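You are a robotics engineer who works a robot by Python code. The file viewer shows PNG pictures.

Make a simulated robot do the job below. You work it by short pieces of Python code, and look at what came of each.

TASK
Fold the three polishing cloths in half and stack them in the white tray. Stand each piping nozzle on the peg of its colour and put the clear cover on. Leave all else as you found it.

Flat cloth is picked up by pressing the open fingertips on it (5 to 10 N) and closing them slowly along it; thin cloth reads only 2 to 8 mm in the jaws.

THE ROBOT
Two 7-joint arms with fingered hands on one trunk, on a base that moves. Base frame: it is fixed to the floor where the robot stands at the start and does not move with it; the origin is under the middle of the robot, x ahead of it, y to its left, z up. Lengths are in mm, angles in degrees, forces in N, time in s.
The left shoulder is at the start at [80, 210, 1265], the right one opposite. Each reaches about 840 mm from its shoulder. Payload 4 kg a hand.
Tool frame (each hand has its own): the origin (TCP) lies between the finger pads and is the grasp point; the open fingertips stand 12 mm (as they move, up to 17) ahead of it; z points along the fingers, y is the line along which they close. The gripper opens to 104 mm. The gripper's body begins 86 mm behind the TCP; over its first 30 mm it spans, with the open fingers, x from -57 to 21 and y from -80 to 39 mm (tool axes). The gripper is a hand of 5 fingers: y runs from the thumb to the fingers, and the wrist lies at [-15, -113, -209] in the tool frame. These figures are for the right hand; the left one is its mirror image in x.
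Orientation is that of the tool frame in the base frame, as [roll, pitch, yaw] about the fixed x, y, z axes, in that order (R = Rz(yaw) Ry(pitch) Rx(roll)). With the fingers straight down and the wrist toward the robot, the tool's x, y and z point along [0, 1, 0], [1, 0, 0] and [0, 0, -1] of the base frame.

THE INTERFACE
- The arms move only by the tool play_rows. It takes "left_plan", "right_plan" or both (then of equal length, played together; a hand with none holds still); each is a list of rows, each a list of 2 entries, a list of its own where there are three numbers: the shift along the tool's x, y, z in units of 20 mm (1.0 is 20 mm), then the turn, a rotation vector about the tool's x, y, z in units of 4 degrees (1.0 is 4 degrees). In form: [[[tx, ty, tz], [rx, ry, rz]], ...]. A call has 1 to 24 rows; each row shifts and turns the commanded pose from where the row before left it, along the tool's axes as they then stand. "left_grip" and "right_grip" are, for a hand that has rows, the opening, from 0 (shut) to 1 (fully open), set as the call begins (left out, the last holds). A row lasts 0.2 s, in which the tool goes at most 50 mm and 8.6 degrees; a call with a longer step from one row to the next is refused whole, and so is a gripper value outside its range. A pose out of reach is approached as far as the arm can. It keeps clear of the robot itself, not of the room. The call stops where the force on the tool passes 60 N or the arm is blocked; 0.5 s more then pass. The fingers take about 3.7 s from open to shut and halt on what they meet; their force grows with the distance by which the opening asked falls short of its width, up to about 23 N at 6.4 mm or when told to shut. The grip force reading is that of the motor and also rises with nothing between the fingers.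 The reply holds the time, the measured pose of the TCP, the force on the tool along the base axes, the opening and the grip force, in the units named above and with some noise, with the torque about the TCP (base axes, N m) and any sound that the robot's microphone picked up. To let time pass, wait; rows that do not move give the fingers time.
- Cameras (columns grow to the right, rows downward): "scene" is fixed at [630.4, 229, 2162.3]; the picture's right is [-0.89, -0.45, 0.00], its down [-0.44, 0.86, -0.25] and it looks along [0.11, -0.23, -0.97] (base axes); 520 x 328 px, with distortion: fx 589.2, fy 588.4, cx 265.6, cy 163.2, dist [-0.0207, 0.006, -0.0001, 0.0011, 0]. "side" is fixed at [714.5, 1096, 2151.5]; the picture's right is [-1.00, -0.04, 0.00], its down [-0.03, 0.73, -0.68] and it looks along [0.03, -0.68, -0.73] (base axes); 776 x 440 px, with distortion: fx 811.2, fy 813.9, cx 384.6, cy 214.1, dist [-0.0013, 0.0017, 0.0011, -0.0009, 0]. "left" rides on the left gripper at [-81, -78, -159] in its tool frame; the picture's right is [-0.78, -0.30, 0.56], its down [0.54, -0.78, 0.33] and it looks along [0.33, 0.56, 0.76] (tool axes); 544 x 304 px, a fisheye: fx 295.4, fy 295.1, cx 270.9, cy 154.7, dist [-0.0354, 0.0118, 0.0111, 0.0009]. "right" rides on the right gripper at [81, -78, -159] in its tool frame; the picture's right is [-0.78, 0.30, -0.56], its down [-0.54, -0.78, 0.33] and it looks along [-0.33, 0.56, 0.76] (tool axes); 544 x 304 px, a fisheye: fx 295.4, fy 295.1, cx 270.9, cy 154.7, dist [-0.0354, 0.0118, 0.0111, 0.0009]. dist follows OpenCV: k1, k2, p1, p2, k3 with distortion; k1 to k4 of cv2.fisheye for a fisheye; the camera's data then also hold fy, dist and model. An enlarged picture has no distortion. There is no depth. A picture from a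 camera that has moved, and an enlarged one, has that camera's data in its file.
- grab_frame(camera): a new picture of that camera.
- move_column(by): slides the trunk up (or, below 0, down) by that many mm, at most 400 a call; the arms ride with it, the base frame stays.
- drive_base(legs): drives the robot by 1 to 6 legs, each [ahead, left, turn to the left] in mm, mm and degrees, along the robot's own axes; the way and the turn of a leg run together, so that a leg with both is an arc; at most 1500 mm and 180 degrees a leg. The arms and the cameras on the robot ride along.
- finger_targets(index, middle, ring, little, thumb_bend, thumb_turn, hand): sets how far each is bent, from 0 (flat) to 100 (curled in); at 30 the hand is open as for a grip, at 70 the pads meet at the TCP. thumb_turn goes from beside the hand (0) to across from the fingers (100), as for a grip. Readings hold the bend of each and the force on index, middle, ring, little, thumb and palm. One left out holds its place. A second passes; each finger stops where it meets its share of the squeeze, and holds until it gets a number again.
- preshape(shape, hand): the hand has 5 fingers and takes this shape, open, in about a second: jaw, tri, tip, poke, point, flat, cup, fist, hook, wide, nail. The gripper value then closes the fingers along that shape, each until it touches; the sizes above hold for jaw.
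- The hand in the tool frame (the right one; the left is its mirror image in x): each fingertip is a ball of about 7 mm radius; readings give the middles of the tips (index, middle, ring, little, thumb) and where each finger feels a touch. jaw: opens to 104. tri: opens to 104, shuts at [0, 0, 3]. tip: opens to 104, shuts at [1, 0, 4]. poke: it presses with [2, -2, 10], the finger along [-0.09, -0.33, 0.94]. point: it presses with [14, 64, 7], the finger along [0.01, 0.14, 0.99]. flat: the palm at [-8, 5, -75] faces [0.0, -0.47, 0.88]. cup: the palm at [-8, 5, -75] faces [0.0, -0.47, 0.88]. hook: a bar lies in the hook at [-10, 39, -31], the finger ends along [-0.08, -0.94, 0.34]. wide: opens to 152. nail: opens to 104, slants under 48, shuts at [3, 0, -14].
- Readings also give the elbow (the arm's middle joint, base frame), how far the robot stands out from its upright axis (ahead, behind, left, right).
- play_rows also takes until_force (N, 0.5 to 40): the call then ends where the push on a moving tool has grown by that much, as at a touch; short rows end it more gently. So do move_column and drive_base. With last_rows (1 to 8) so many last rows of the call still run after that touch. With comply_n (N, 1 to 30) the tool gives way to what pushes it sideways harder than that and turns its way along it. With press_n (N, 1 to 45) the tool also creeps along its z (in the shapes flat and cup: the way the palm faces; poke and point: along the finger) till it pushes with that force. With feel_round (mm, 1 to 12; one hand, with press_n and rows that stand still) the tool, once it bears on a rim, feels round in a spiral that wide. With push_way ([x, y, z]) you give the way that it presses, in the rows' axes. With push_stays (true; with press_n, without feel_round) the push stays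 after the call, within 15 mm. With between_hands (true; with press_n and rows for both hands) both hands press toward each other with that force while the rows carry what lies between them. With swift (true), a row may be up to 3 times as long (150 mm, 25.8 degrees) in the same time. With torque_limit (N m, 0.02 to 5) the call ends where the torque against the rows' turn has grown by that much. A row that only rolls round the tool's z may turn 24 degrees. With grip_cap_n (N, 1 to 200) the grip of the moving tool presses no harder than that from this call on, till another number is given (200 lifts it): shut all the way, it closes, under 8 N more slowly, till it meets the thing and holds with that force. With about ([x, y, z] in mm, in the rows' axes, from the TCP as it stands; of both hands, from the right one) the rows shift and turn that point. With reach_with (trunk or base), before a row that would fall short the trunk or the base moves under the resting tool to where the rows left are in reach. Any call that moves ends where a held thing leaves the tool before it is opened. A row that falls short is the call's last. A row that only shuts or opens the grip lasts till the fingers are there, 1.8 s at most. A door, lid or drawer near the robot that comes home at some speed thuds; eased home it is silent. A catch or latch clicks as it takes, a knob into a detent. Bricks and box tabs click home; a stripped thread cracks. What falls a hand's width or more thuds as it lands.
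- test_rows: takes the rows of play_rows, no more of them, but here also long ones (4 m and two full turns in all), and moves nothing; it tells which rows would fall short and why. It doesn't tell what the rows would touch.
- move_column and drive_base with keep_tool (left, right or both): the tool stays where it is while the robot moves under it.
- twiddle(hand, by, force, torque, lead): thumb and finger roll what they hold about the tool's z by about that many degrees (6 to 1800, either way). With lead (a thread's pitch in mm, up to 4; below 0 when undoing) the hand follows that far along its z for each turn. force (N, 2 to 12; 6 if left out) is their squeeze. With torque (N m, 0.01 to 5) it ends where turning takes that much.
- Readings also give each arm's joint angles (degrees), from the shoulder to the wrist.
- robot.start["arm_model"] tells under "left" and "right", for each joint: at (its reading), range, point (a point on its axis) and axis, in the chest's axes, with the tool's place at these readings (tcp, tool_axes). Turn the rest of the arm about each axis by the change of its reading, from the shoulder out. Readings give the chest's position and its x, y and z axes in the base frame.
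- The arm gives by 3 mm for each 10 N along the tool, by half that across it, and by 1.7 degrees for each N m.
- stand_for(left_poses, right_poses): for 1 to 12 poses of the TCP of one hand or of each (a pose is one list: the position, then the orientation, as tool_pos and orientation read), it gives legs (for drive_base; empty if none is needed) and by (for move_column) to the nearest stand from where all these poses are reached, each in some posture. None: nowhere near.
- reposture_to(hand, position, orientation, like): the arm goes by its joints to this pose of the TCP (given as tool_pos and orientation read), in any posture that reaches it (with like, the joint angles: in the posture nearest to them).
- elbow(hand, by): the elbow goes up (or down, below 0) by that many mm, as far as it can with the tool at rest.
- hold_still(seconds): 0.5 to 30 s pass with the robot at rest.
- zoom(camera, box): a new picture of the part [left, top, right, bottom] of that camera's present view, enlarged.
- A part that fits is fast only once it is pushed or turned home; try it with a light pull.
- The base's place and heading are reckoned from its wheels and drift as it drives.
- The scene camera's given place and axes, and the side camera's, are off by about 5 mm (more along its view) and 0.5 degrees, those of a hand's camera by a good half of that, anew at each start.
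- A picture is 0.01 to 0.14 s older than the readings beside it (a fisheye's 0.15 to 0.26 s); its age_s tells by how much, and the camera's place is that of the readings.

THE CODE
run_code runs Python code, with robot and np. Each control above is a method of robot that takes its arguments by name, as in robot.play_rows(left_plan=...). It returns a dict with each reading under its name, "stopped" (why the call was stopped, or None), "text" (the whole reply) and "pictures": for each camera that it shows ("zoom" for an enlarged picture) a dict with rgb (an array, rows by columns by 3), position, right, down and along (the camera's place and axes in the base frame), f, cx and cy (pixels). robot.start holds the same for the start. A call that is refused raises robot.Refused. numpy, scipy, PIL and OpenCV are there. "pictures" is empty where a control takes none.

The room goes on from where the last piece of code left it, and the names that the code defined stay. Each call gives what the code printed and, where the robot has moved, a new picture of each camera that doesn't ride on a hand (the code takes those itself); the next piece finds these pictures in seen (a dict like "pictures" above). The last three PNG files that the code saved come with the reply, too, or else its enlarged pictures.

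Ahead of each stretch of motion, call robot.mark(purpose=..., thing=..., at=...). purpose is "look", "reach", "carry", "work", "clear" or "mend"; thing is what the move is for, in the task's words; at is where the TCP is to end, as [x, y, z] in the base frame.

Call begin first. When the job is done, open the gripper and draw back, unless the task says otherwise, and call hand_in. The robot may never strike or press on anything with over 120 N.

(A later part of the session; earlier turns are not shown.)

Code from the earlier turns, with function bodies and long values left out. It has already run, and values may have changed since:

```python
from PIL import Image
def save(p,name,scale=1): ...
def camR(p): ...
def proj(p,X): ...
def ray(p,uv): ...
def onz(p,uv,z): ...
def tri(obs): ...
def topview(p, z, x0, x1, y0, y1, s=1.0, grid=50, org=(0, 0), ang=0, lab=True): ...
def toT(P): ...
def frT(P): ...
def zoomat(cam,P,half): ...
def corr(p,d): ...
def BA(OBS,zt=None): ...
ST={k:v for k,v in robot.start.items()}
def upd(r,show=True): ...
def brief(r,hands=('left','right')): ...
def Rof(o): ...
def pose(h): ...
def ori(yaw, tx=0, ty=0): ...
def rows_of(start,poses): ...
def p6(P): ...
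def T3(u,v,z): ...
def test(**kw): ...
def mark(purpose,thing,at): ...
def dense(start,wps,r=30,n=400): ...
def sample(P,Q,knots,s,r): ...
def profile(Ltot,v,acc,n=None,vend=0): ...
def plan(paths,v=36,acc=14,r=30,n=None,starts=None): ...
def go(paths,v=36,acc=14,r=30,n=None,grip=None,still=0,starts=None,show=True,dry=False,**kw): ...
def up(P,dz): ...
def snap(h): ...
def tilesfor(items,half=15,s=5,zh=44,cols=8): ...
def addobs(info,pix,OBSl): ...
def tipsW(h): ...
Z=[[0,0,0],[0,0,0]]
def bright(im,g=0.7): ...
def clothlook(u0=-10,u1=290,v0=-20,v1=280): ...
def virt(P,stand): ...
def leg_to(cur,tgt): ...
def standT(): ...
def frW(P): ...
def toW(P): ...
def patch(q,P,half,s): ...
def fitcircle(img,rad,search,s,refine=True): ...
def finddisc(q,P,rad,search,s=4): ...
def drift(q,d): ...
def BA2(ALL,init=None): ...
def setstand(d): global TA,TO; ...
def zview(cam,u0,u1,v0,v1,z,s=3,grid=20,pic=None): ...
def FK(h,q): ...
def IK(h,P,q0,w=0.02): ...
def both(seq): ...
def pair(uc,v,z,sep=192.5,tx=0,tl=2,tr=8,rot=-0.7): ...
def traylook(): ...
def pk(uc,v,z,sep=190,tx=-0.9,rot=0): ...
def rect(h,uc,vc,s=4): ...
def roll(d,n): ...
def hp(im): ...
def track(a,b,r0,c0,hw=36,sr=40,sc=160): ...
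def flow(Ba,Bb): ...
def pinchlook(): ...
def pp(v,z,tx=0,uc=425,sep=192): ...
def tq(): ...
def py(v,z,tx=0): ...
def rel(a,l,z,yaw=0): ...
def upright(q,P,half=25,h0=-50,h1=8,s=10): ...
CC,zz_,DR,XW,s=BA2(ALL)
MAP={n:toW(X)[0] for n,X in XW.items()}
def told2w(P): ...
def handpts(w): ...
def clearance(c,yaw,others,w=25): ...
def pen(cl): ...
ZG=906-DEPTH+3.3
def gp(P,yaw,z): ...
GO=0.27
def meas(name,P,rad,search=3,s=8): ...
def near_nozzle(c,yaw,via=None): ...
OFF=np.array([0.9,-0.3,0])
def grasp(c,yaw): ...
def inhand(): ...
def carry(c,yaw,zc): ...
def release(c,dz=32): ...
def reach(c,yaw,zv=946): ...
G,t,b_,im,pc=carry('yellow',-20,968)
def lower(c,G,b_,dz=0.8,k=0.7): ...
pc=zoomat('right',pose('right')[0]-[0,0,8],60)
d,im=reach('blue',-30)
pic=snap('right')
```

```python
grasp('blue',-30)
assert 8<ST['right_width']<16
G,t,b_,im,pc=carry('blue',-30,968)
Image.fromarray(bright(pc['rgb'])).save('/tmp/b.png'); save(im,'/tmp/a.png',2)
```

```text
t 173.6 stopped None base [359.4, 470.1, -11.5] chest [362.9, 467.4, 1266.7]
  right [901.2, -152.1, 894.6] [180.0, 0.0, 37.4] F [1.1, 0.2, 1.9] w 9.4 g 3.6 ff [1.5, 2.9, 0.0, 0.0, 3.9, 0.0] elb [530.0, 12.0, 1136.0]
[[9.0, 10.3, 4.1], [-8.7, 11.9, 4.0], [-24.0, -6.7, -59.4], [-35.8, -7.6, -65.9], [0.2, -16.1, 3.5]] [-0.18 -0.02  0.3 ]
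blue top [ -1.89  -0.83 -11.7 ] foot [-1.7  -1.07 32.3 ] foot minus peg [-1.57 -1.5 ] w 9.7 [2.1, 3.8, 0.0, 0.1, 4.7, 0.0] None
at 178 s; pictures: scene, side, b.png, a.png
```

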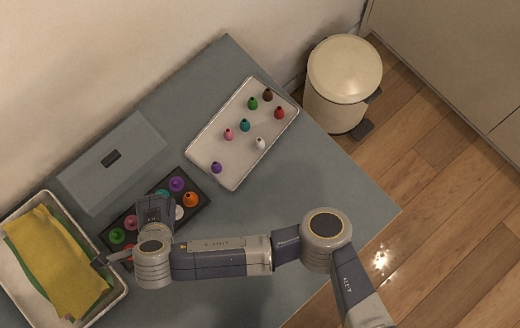

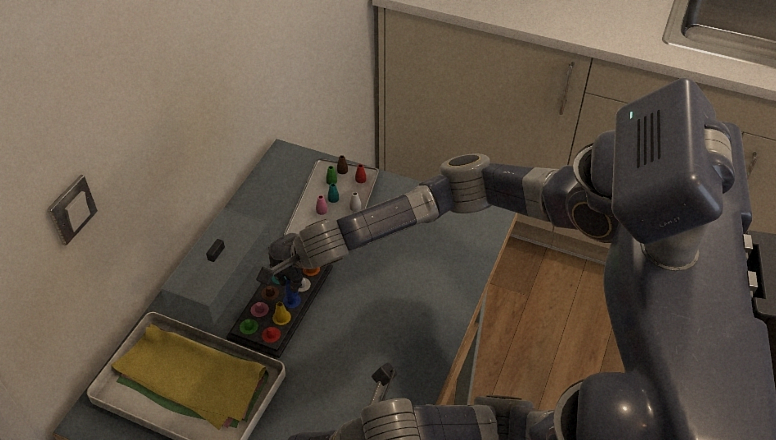

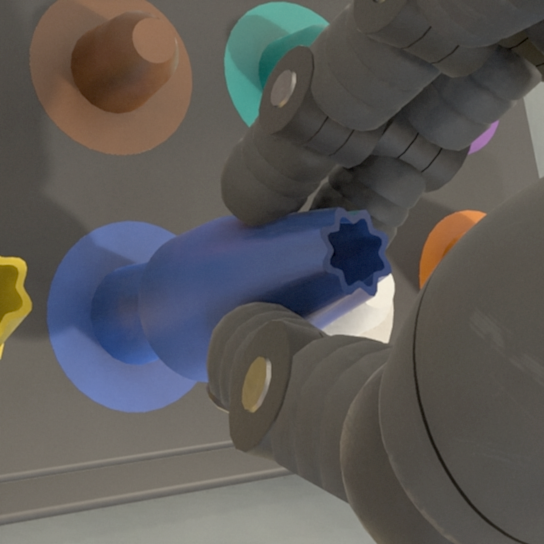

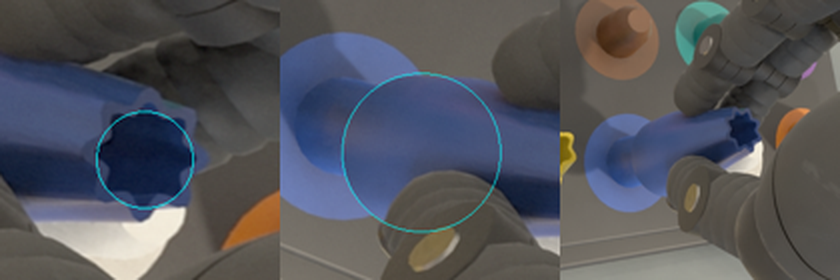

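```python
def put_next(c,nc,nyaw,dz=0.4):
    tg=lower(c,G,b_,dz=dz,k=0.9)
    pc=zoomat('right',pose('right')[0]-[0,0,8],60); Image.fromarray(bright(pc['rgb'])).save('/tmp/c.png')
    assert ST['right_force'][2]<6
    release(c)
    d,im=reach(nc,nyaw)
    pic=snap('right'); Image.fromarray(bright(pic['rgb'])).resize((1088,608)).save('/tmp/a.png')
    save(im,'/tmp/b.png',1)
    return d
def take(c,yaw,zc=968):
    global G,t,b_
    grasp(c,yaw)
    assert 7.5<ST['right_width']<16
    G,t,b_,im,pc=carry(c,yaw,zc)
    Image.fromarray(bright(pc['rgb'])).save('/tmp/b.png'); save(im,'/tmp/a.png',2)
d=put_next('blue','pink',-30)
```

```text
t 179.1 stopped None base [359.4, 470.0, -11.5] chest [363.2, 468.2, 1266.0]
  right [925.5, 152.2, 908.8] [179.9, 0.0, 37.9] F [0.0, 0.9, -0.4] w 9.7 g 4.9 ff [2.1, 3.9, 0.1, 0.0, 4.6, 0.0] elb [587.0, 74.0, 1110.0]
off [-0.42 -0.21 -0.2 ]
released 26.7 26.7 None
pink seen minus map [ 0.07 -0.49] hand off [-1.67 -0.71 -1.4 ] w 26.7 None
at 184 s; pictures: scene, side, c.png, a.png, b.png
```

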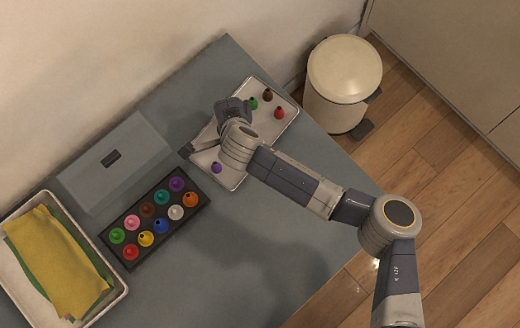

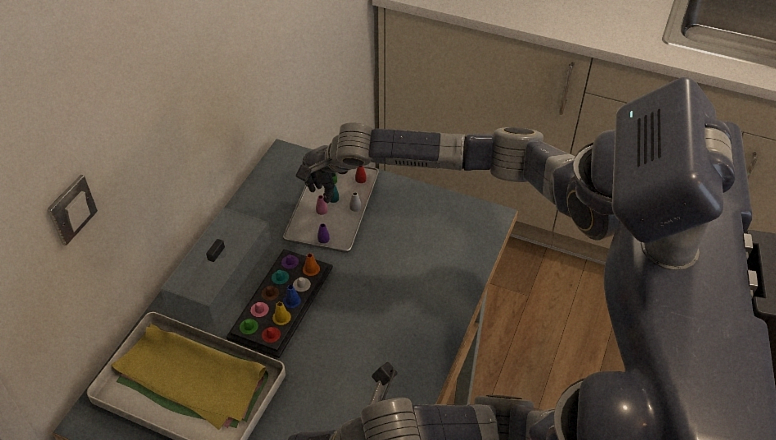

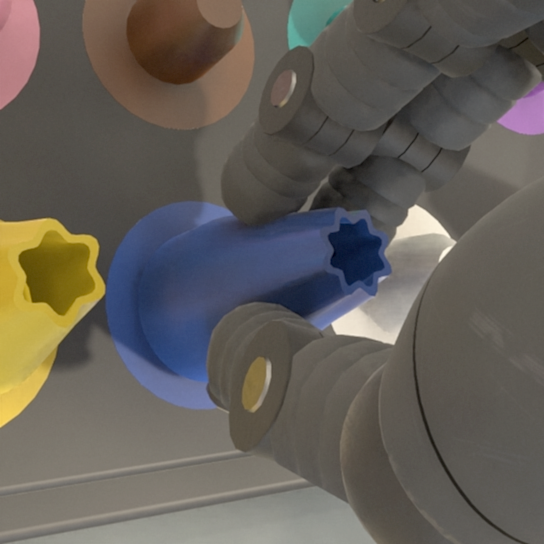

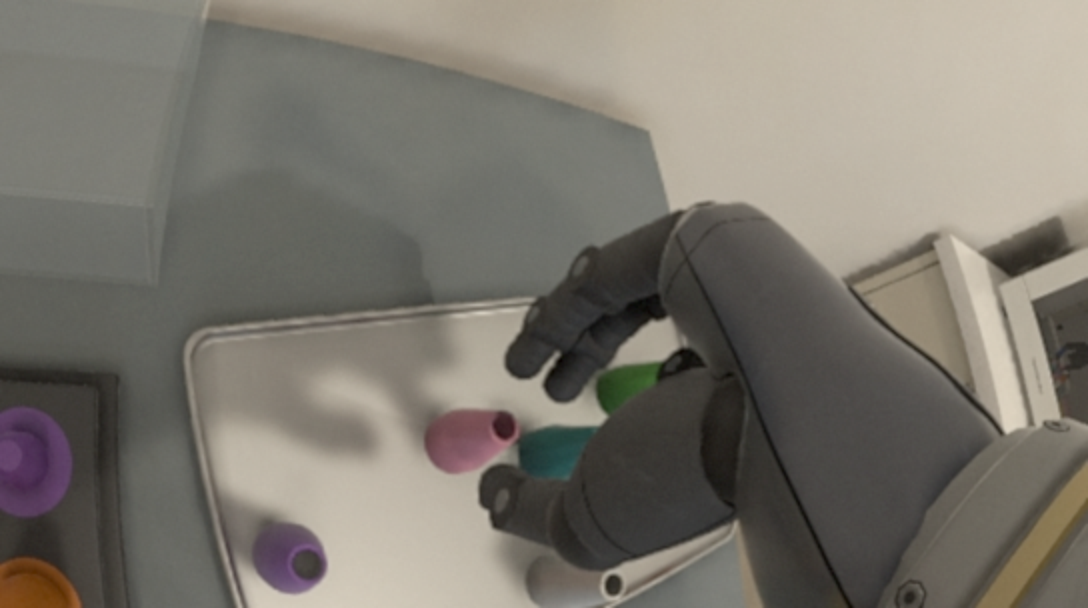

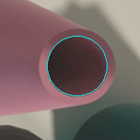

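```python
take('pink',-30)
```

```text
t 186.7 stopped None base [359.4, 470.1, -11.5] chest [362.8, 467.4, 1266.4]
  right [882.2, -98.7, 894.4] [-179.9, 0.0, 37.5] F [-0.3, 0.6, 0.5] w 10.3 g 5.5 ff [2.7, 3.0, 0.1, 0.0, 5.8, 0.0] elb [499.0, 7.0, 1118.0]
[[8.8, 12.2, 4.4], [-7.3, 13.7, 3.9], [-24.6, -7.1, -59.1], [-35.9, -8.5, -65.0], [0.8, -14.1, 2.7]] [-0.17  0.59  0.1 ]
pink top [  0.5    1.65 -11.7 ] foot [ 0.09 -0.94 32.3 ] foot minus peg [0.02 0.71] w 8.2 [3.3, 2.8, 0.1, 0.0, 5.4, 0.1] None
at 190 s; pictures: scene, side, b.png, a.png
```

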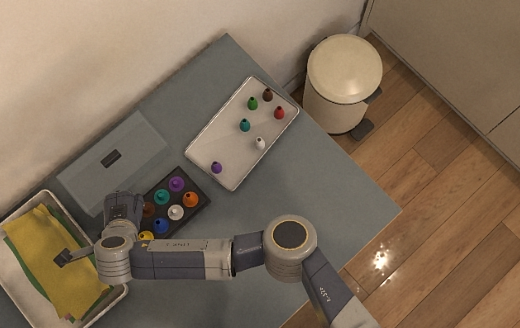

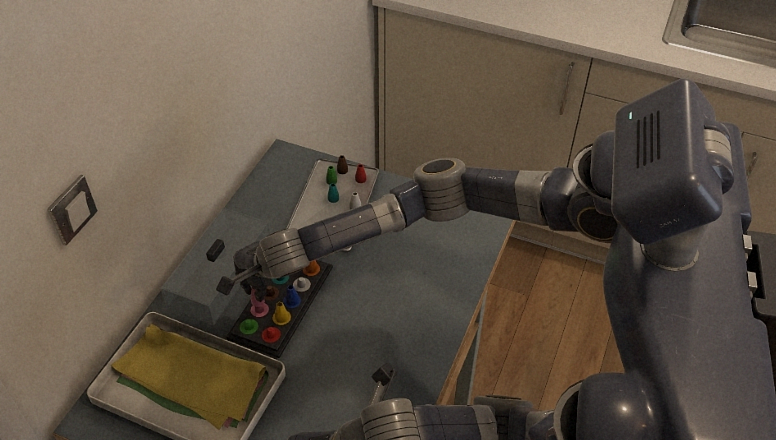

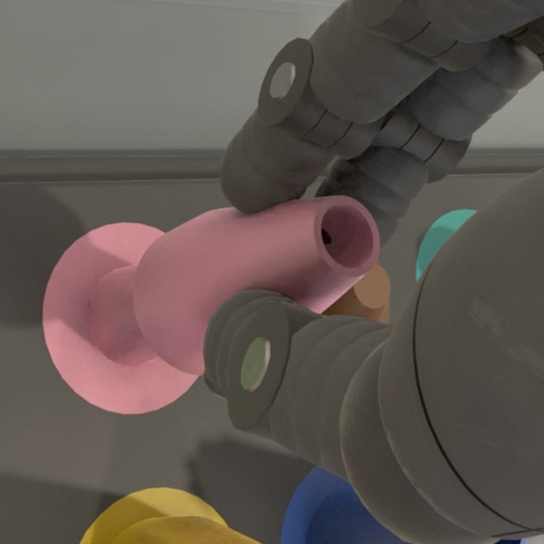

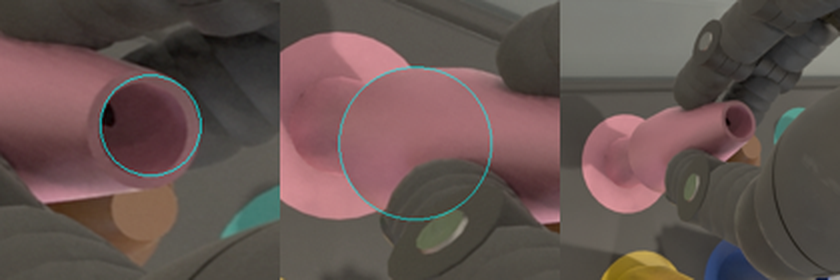

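```python
d=put_next('pink','white',-20,dz=0.2)
```

```text
t 191.5 stopped None base [359.4, 470.1, -11.5] chest [363.5, 468.3, 1265.2]
  right [984.5, 173.7, 908.5] [-179.9, 0.1, 38.0] F [0.7, 0.3, -1.2] w 8.2 g 4.7 ff [3.3, 3.1, 0.0, 0.0, 5.4, 0.0] elb [634.0, 115.0, 1137.0]
off [-0.64  0.18 -0.3 ]
released 25.4 25.0 None
white seen minus map [-0.48  0.58] hand off [ 0.16 -0.01 -0.6 ] w 25.0 None
at 197 s; pictures: scene, side, c.png, a.png, b.png
```

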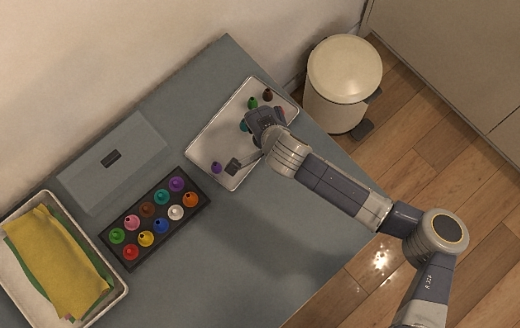

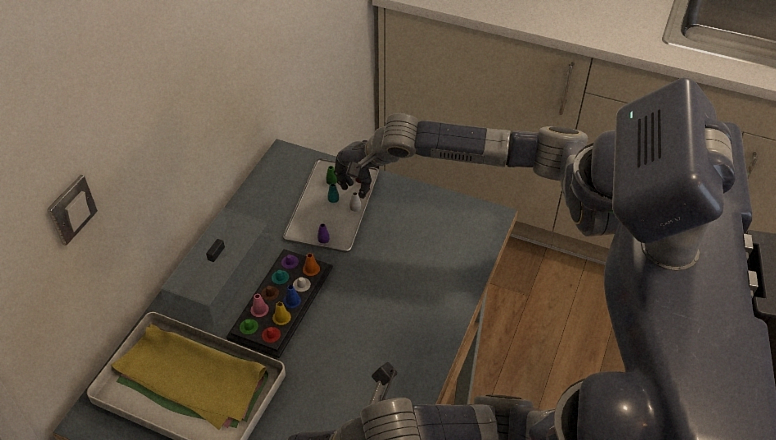

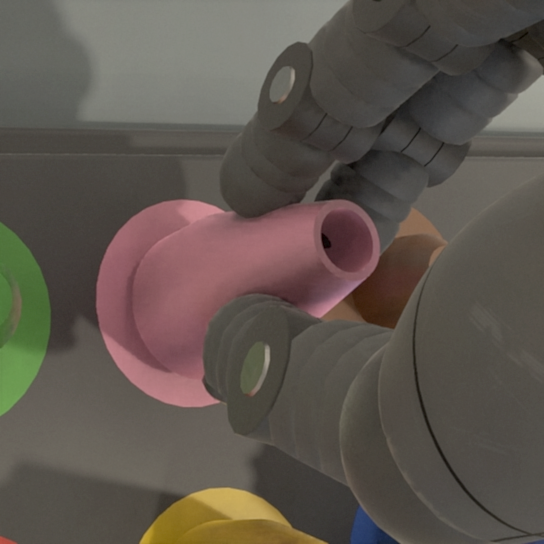

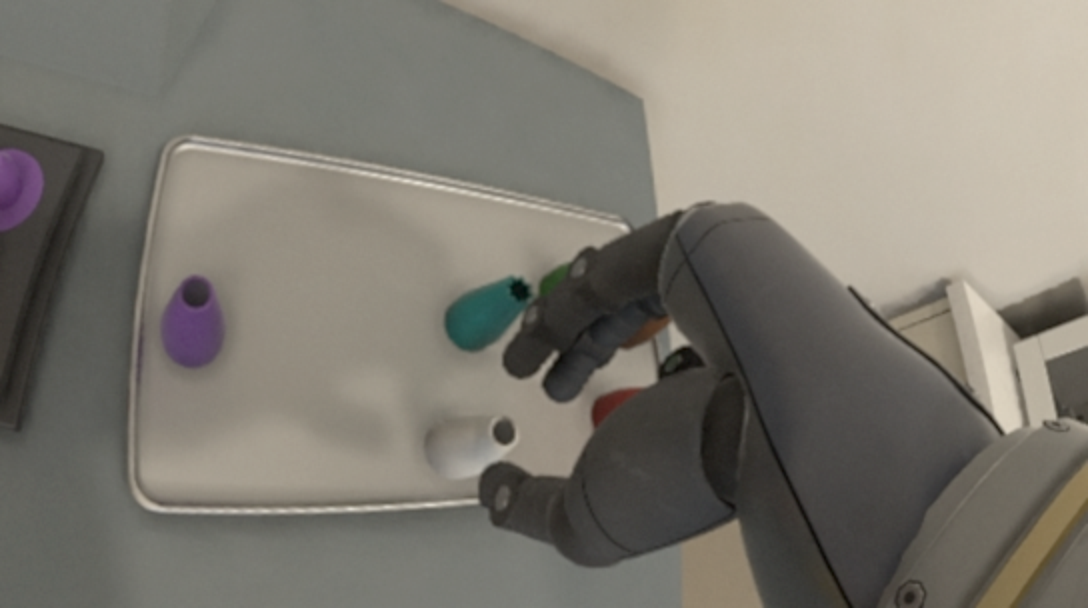

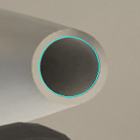

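```python
take('white',-20)
```

```text
t 199.7 stopped None base [359.4, 470.1, -11.5] chest [362.3, 467.4, 1266.5]
  right [809.0, -110.5, 894.6] [-179.9, 0.3, 47.7] F [0.0, -0.1, 0.1] w 12.2 g 3.6 ff [1.6, 1.7, 0.0, 0.0, 3.5, 0.0] elb [415.0, -8.0, 1111.0]
[[9.0, 12.0, 4.3], [-8.5, 14.2, 4.0], [-25.0, -7.0, -60.3], [-36.1, -8.2, -65.4], [-0.3, -14.4, 2.3]] [-0.44 -0.31  0.3 ]
white top [ -0.01   1.63 -11.7 ] foot [ 0.15 -0.13 32.3 ] foot minus peg [1.33 0.17] w 11.3 [2.7, 2.4, 0.0, 0.0, 4.6, 0.0] None
at 203 s; pictures: scene, side, b.png, a.png
```

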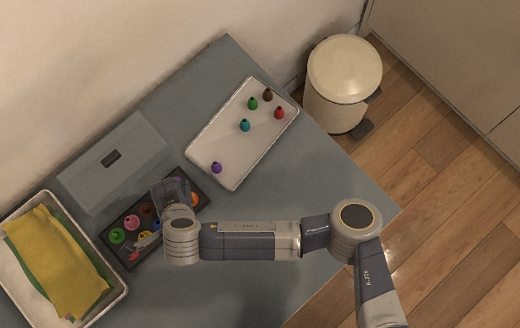

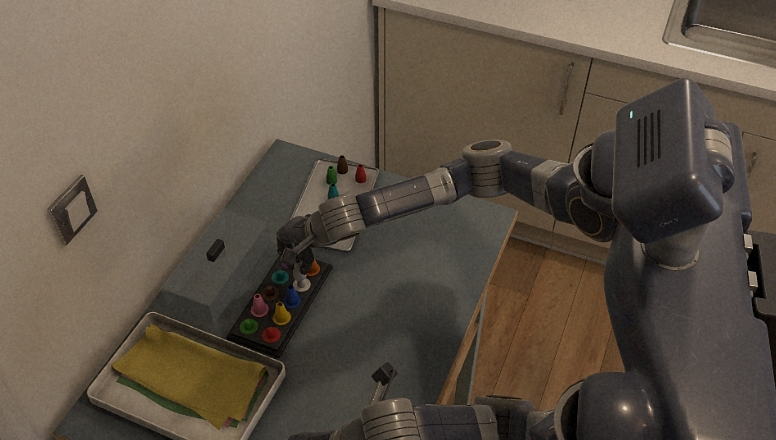

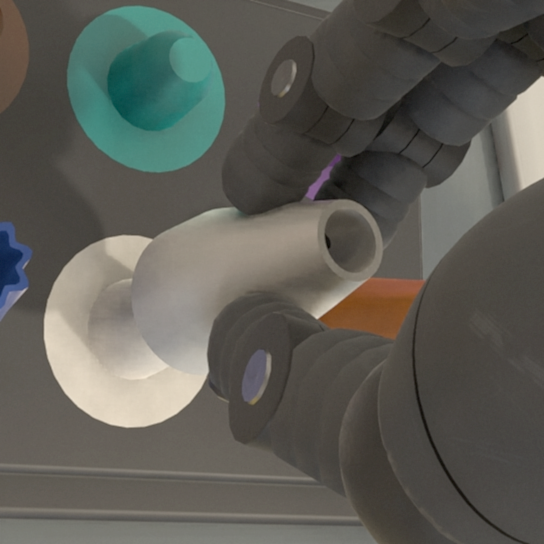

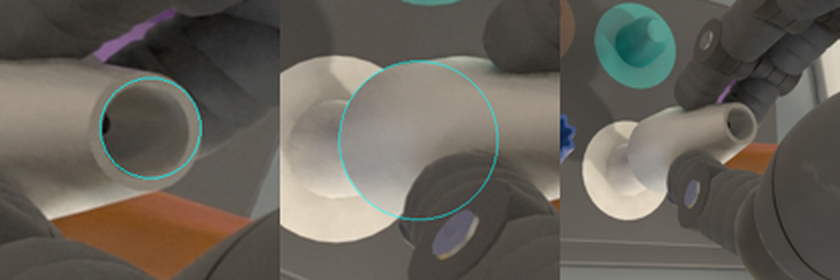

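```python
pic=zoomat('right',T3(*MAP['p_white'][:2],876.3),80); q=corr(pic,CC['right'])
for c in ['white','teal']:
    X,rr,ii=finddisc(q,T3(*MAP['p_'+c][:2],876.3),16.5,4,s=5); print(c,toT(X)[0][:2]-(MAP['p_'+c]+OFF)[:2],rr)
d=put_next('white','brown',-35,dz=0.2)
```

```text
white [-0.66  0.51] 17.16
teal [-0.08 -0.12] 17.16
t 204.1 stopped None base [359.4, 470.1, -11.5] chest [363.1, 467.9, 1266.0]
  right [908.1, 111.9, 908.7] [179.9, -0.2, 47.7] F [-0.3, -0.3, 0.5] w 11.3 g 5.3 ff [2.7, 2.4, 0.1, 0.0, 4.6, 0.0] elb [544.9, 37.0, 1111.0]
off [-0.13 -0.21 -0.1 ]
released 27.7 27.7 None
brown seen minus map [ 0.06 -0.71] hand off [-0.87  0.28 -0.3 ] w 27.7 None
at 210 s; pictures: scene, side, c.png, a.png, b.png
```

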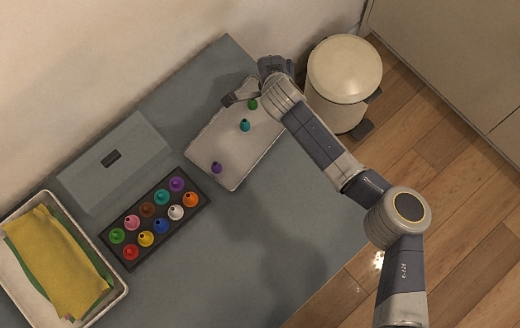

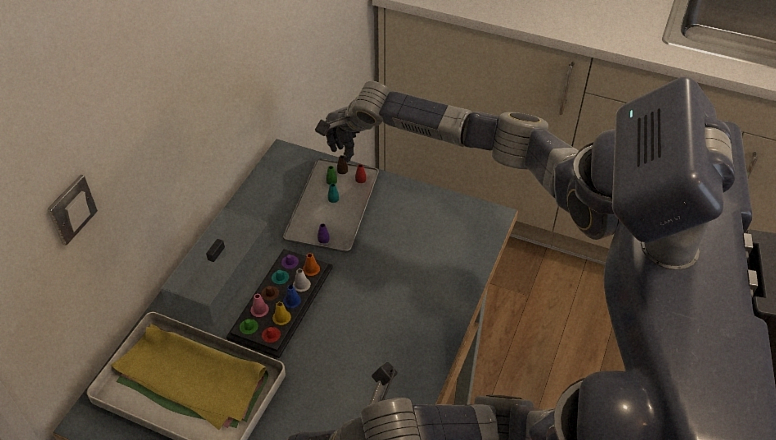

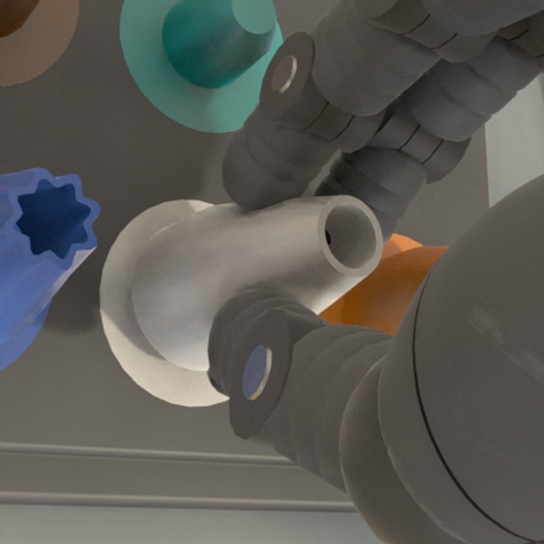

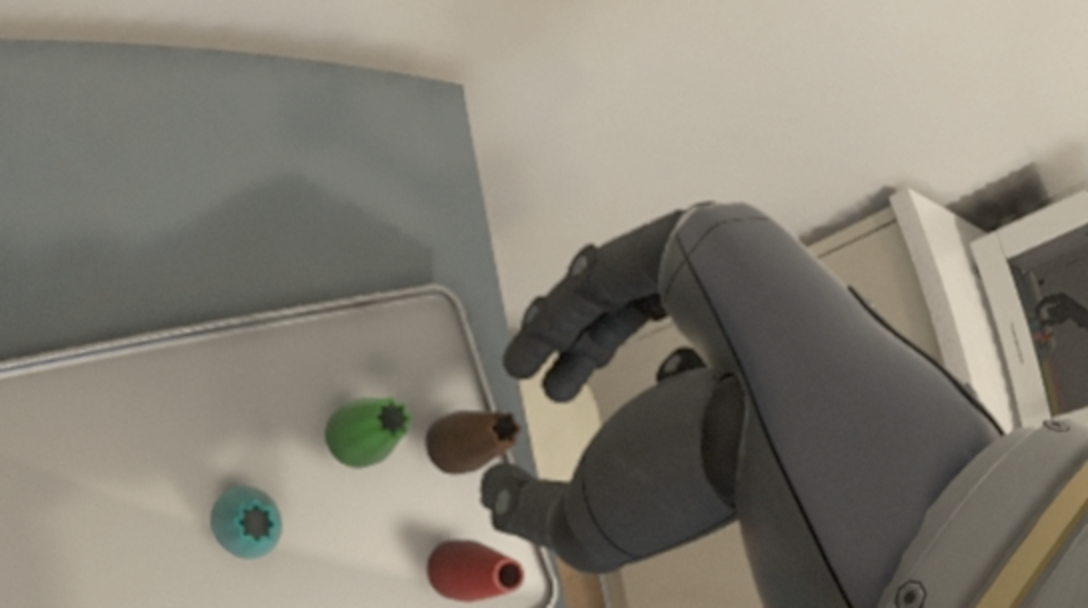

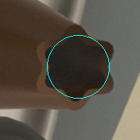

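```python
take('brown',-35,zc=969)
```

```text
t 212.5 stopped None base [359.4, 470.1, -11.5] chest [362.6, 467.3, 1266.2]
  right [843.5, -225.0, 894.7] [179.8, 0.2, 32.9] F [0.1, 0.1, 0.2] w 11.8 g 3.4 ff [1.0, 2.2, 0.0, 0.1, 3.3, 0.0] elb [497.0, -8.0, 1144.0]
[[10.0, 10.9, 4.6], [-8.6, 12.0, 4.3], [-25.6, -7.4, -59.0], [-35.8, -8.0, -64.5], [0.0, -16.5, 3.1]] [ 0.23 -0.02  0.4 ]
brown top [  0.2   -1.42 -11.69] foot [ 0.03 -1.53 32.31] foot minus peg [-1.16  1.01] w 9.2 [1.4, 3.6, 0.1, 0.0, 4.4, 0.0] None
at 216 s; pictures: scene, side, b.png, a.png
```

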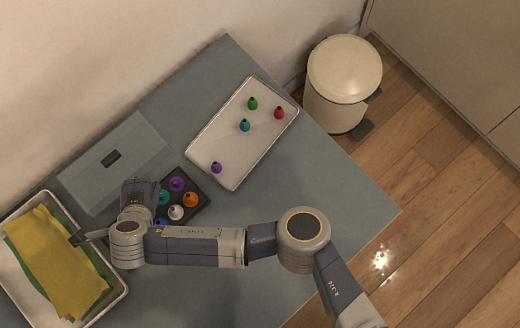

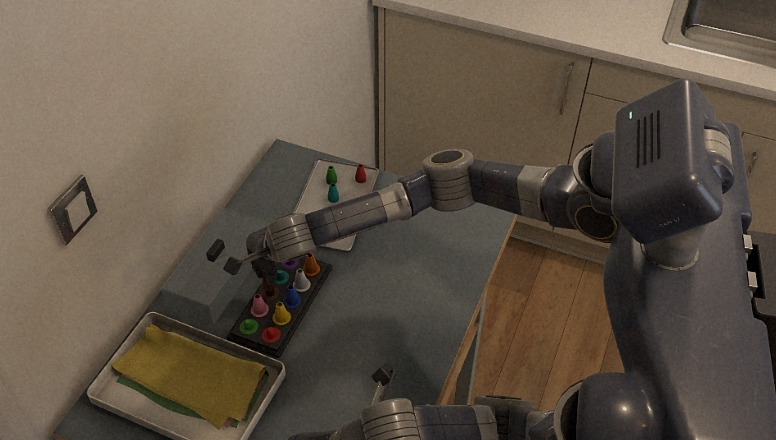

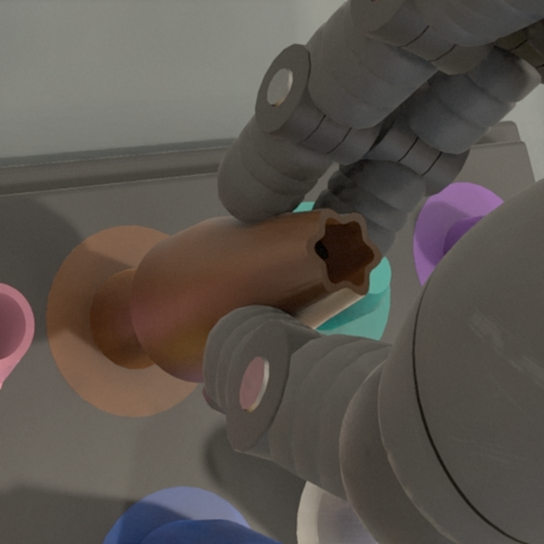

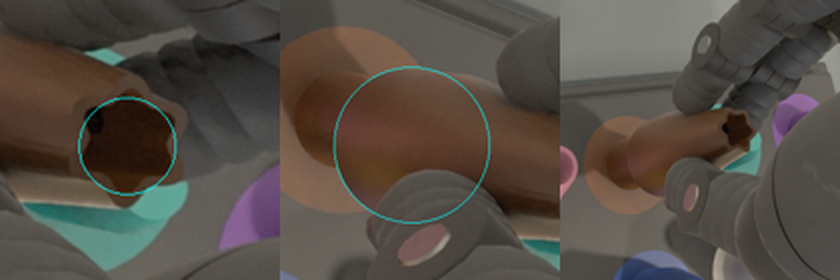

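```python
d=put_next('brown','red',-20,dz=0.2)
```

```text
t 217.6 stopped None base [359.4, 470.1, -11.5] chest [363.4, 468.2, 1265.6]
  right [969.3, 132.8, 908.5] [179.9, 0.2, 32.4] F [1.2, -0.7, 0.7] w 9.7 g 4.9 ff [1.6, 3.4, 0.1, 0.0, 4.5, 0.0] elb [622.0, 94.0, 1138.0]
off [-0.22 -0.37 -0.3 ]
released 26.5 26.7 None
red seen minus map [-0.32  0.21] hand off [ 1.04  0.16 -0.8 ] w 26.7 None
at 224 s; pictures: scene, side, c.png, a.png, b.png
```

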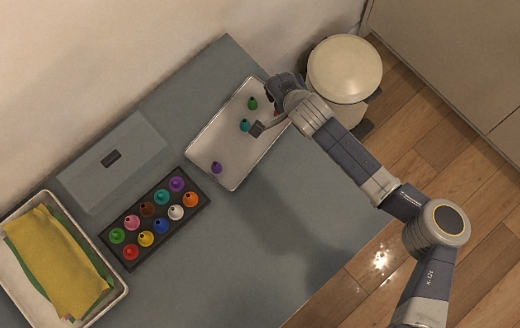

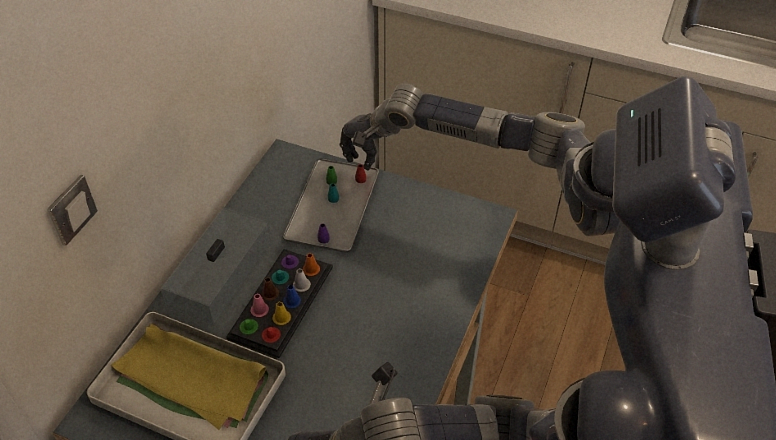

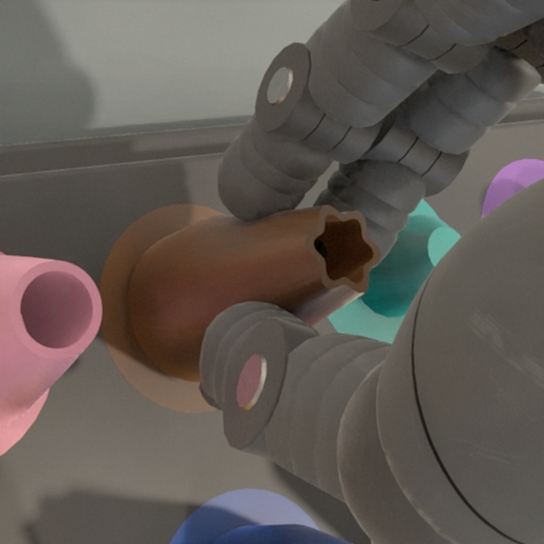

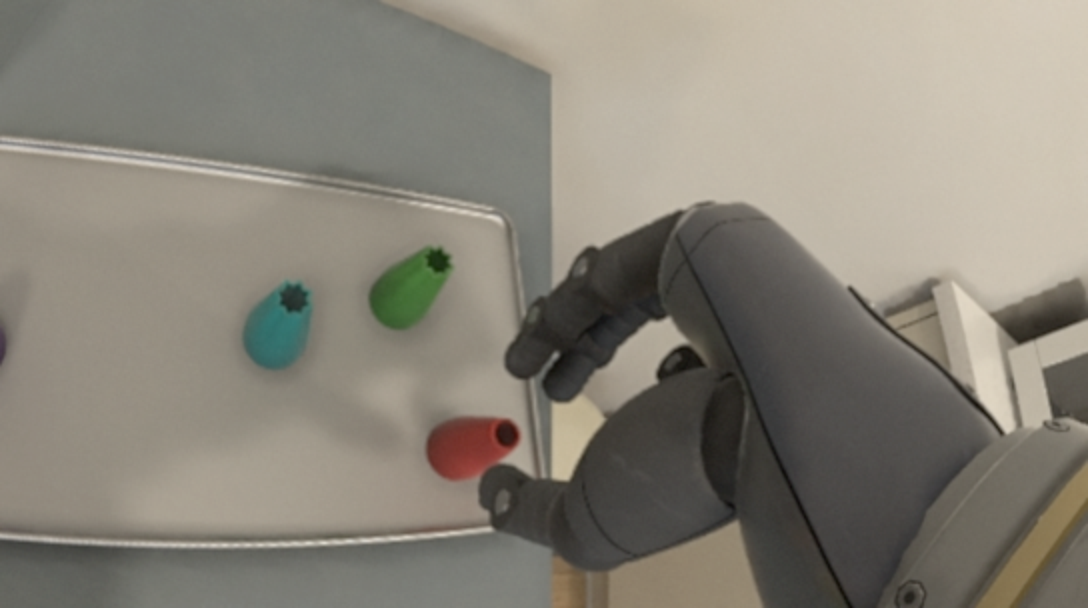

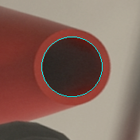

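```python
take('red',-20,zc=969)
```

```text
t 226.3 stopped None base [359.4, 470.0, -11.5] chest [362.3, 467.2, 1267.0]
  right [800.8, -196.5, 894.7] [179.8, -0.1, 47.7] F [0.1, -0.2, 1.1] w 8.6 g 3.2 ff [1.6, 3.0, 0.0, 0.0, 4.3, 0.0] elb [426.0, -18.0, 1129.0]
[[8.8, 10.3, 5.3], [-7.9, 12.6, 4.4], [-25.3, -6.6, -58.3], [-37.2, -8.9, -65.7], [-0.1, -14.5, 2.9]] [0.24 0.26 0.4 ]
red top [ -0.25  -0.72 -11.7 ] foot [-1.14 -1.26 32.3 ] foot minus peg [-1.61 -1.  ] w 8.2 [1.4, 3.1, 0.0, 0.0, 4.5, 0.0] None
at 231 s; pictures: scene, side, b.png, a.png
```

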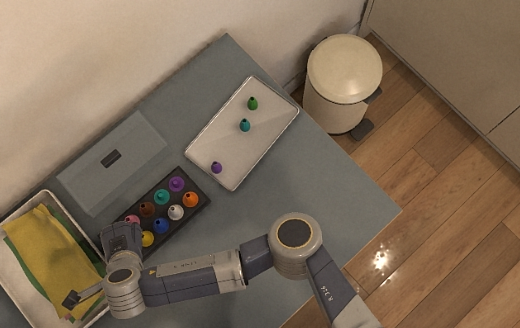

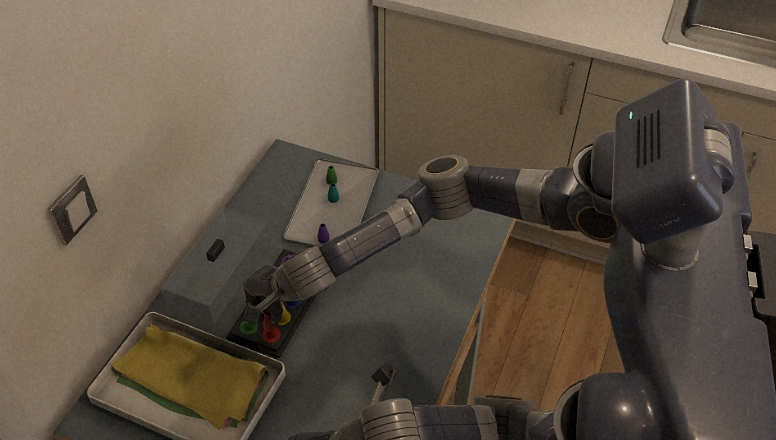

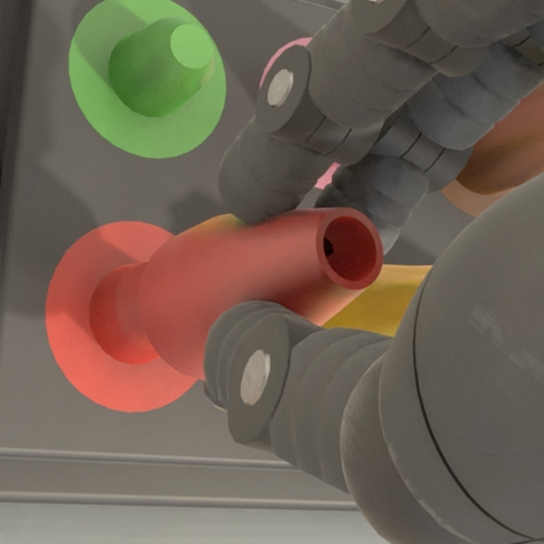

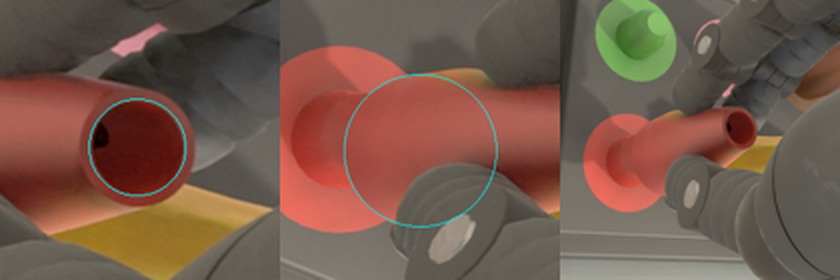

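```python
d=put_next('red','green',-30,dz=0.2)
```

```text
t 232.7 stopped None base [359.4, 470.0, -11.5] chest [363.4, 468.4, 1265.7]
  right [956.8, 231.9, 908.2] [179.9, 0.1, 47.7] F [0.6, 1.2, 1.2] w 6.9 g 5.4 ff [2.3, 3.6, 0.0, 0.0, 5.6, 0.0] elb [628.0, 108.0, 1133.0]
off [-0.78  0.12 -0.6 ]
released 29.6 29.6 None
green seen minus map [ 0.31 -0.28] hand off [-0.44  0.74 -2.4 ] w 29.6 None
at 239 s; pictures: scene, side, c.png, a.png, b.png
```

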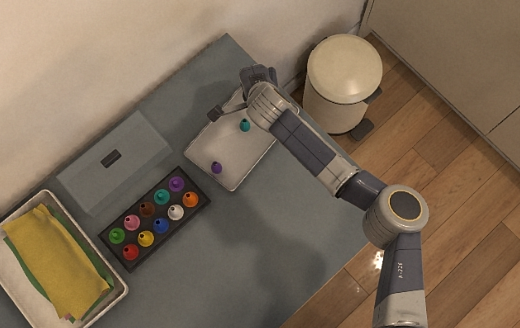

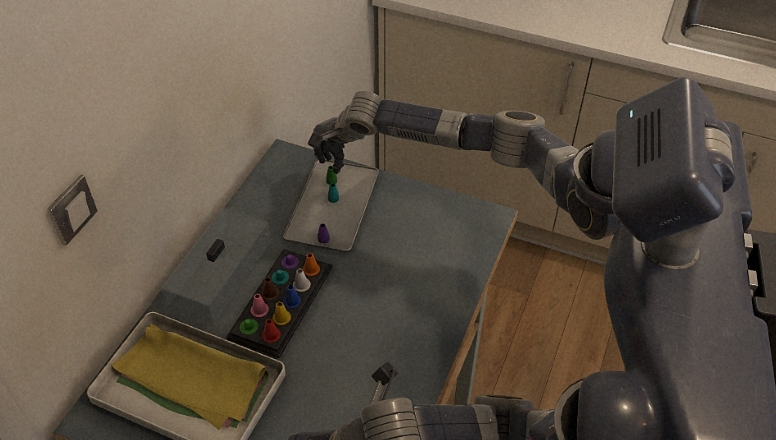

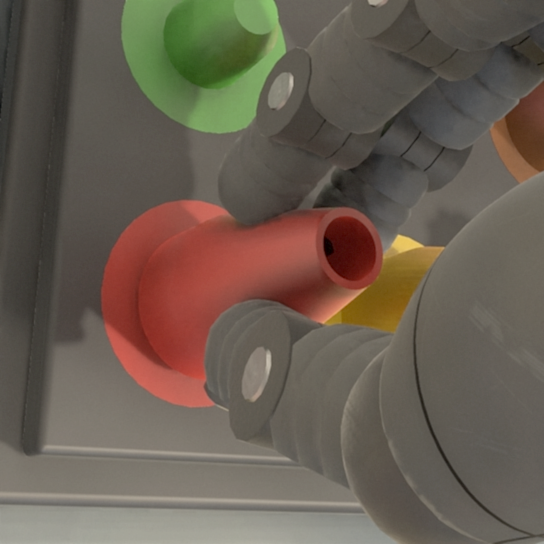

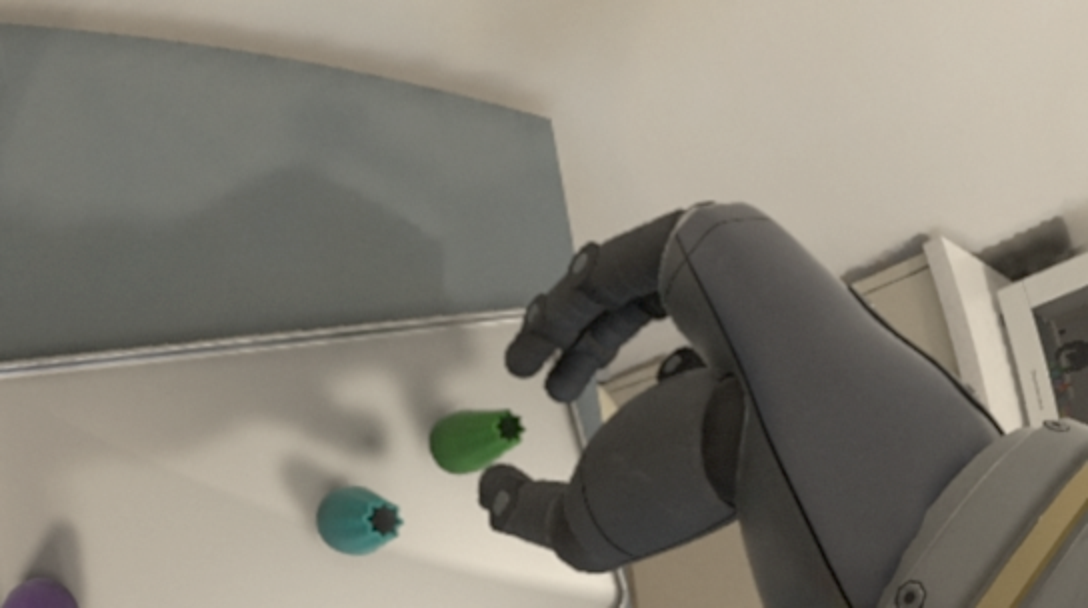

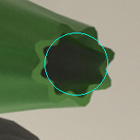

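```python
take('green',-30,zc=970)
```

```text
t 242.4 stopped None base [359.4, 470.1, -11.5] chest [362.8, 467.2, 1266.5]
  right [866.1, -190.4, 894.9] [179.9, -0.1, 37.6] F [-0.2, -1.7, 1.2] w 10.5 g 3.1 ff [1.8, 1.5, 0.1, 0.1, 3.1, 0.1] elb [501.0, -6.0, 1144.0]
[[9.2, 11.4, 4.3], [-9.1, 14.7, 4.0], [-25.3, -7.2, -59.9], [-36.1, -6.7, -65.3], [0.2, -14.5, 3.4]] [0.26 0.14 0.6 ]
green top [ -0.12   0.16 -11.7 ] foot [-1.52 -0.16 32.3 ] foot minus peg [ 0.24 -2.2 ] w 12.0 [1.6, 1.3, 0.1, 0.0, 2.9, 0.0] None
at 247 s; pictures: scene, side, b.png, a.png
```

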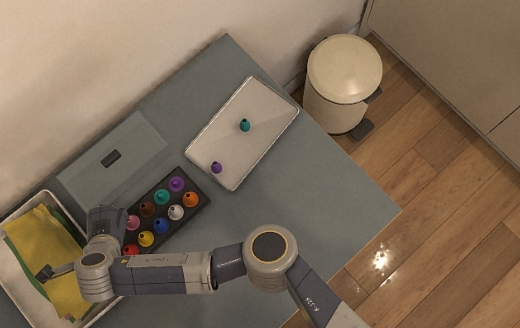

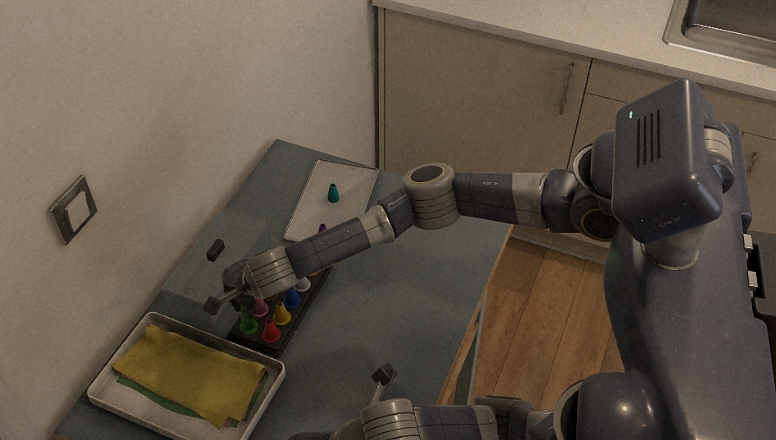

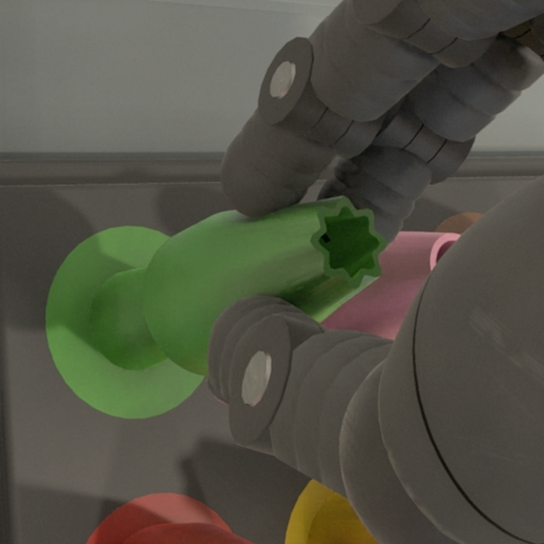

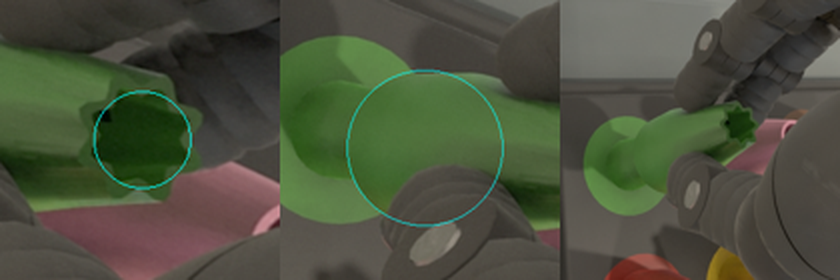

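```python
d=put_next('green','teal',-30,dz=0.4)
```

```text
t 248.3 stopped None base [359.4, 470.0, -11.5] chest [363.6, 468.5, 1266.0]
  right [1001.4, 214.7, 908.7] [-180.0, 0.5, 37.6] F [0.0, -0.6, 0.1] w 12.0 g 3.5 ff [1.6, 1.3, 0.0, 0.0, 3.0, 0.0] elb [660.0, 149.0, 1157.0]
off [-0.35 -0.12 -0.3 ]
released 28.8 28.8 None
teal seen minus map [ 0.09 -0.27] hand off [ 1.25  0.32 -0.7 ] w 28.8 None
at 255 s; pictures: scene, side, c.png, a.png, b.png
```

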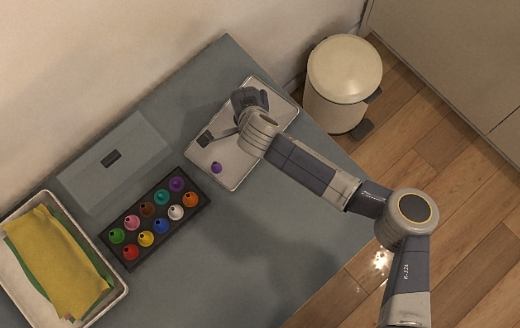

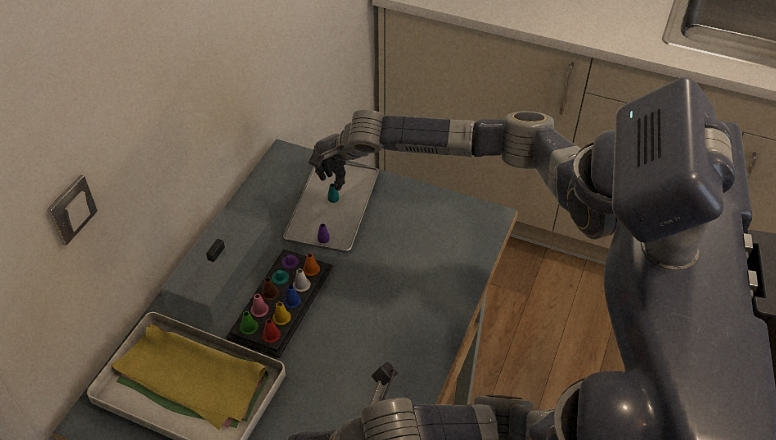

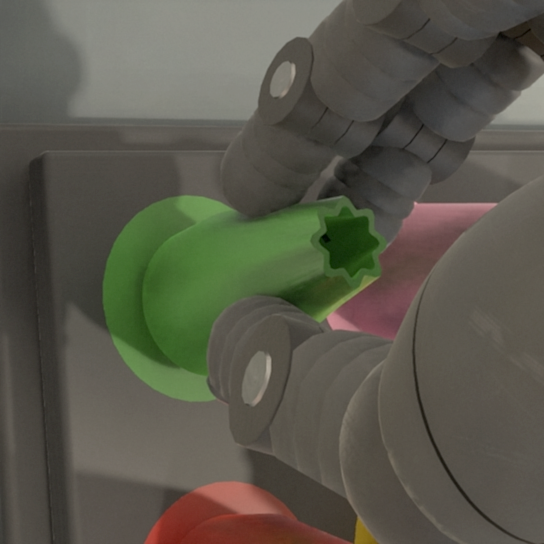

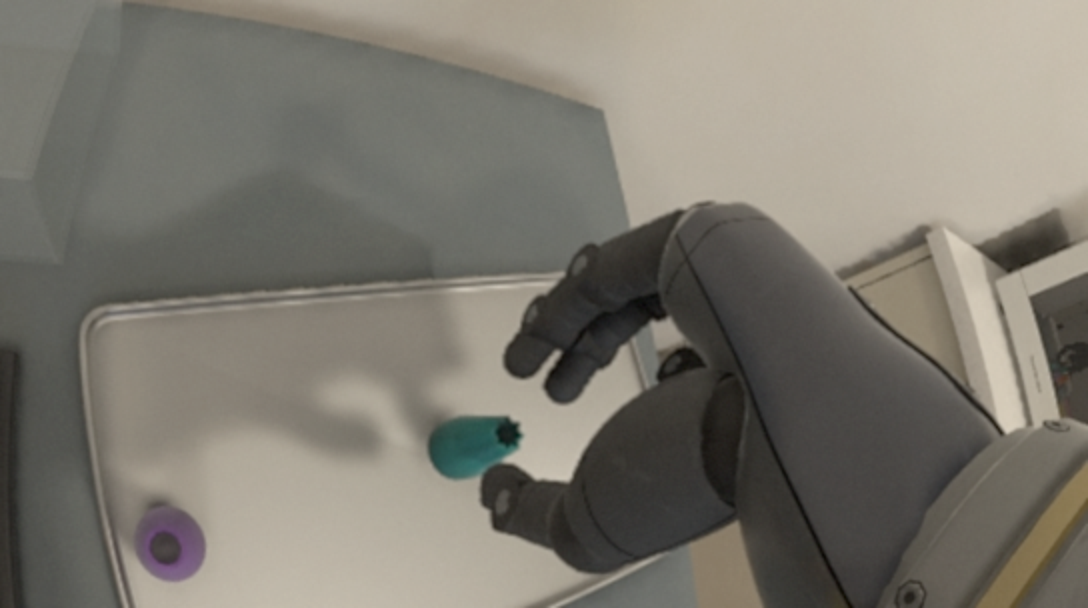

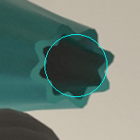

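```python
COV={}
COV['s0']=snap('right'); COV['s0z']=zoomat('right',T3(500,290,895),200)
take('teal',-30,zc=968)
COV['s1']=snap('right')
Image.fromarray(bright(COV['s1']['rgb'])).resize((1088,608)).save('/tmp/c.png')
```

```text
t 257.4 stopped None base [359.4, 470.1, -11.5] chest [362.6, 467.4, 1266.1]
  right [859.0, -135.2, 894.7] [-180.0, 0.1, 37.8] F [0.2, -0.7, 1.3] w 10.5 g 3.8 ff [1.4, 3.2, 0.0, 0.0, 3.7, 0.0] elb [480.0, -11.0, 1137.0]
[[9.1, 10.7, 3.7], [-8.4, 12.3, 4.9], [-25.3, -6.3, -58.7], [-36.0, -7.9, -64.5], [0.3, -15.4, 3.4]] [0.15 0.52 0.4 ]
teal top [ -1.05  -0.44 -11.7 ] foot [-1.04 -1.44 32.3 ] foot minus peg [-1.21 -1.03] w 11.8 [1.5, 3.8, 0.0, 0.0, 5.0, 0.0] None
at 261 s; pictures: scene, side, b.png, a.png, c.png
```

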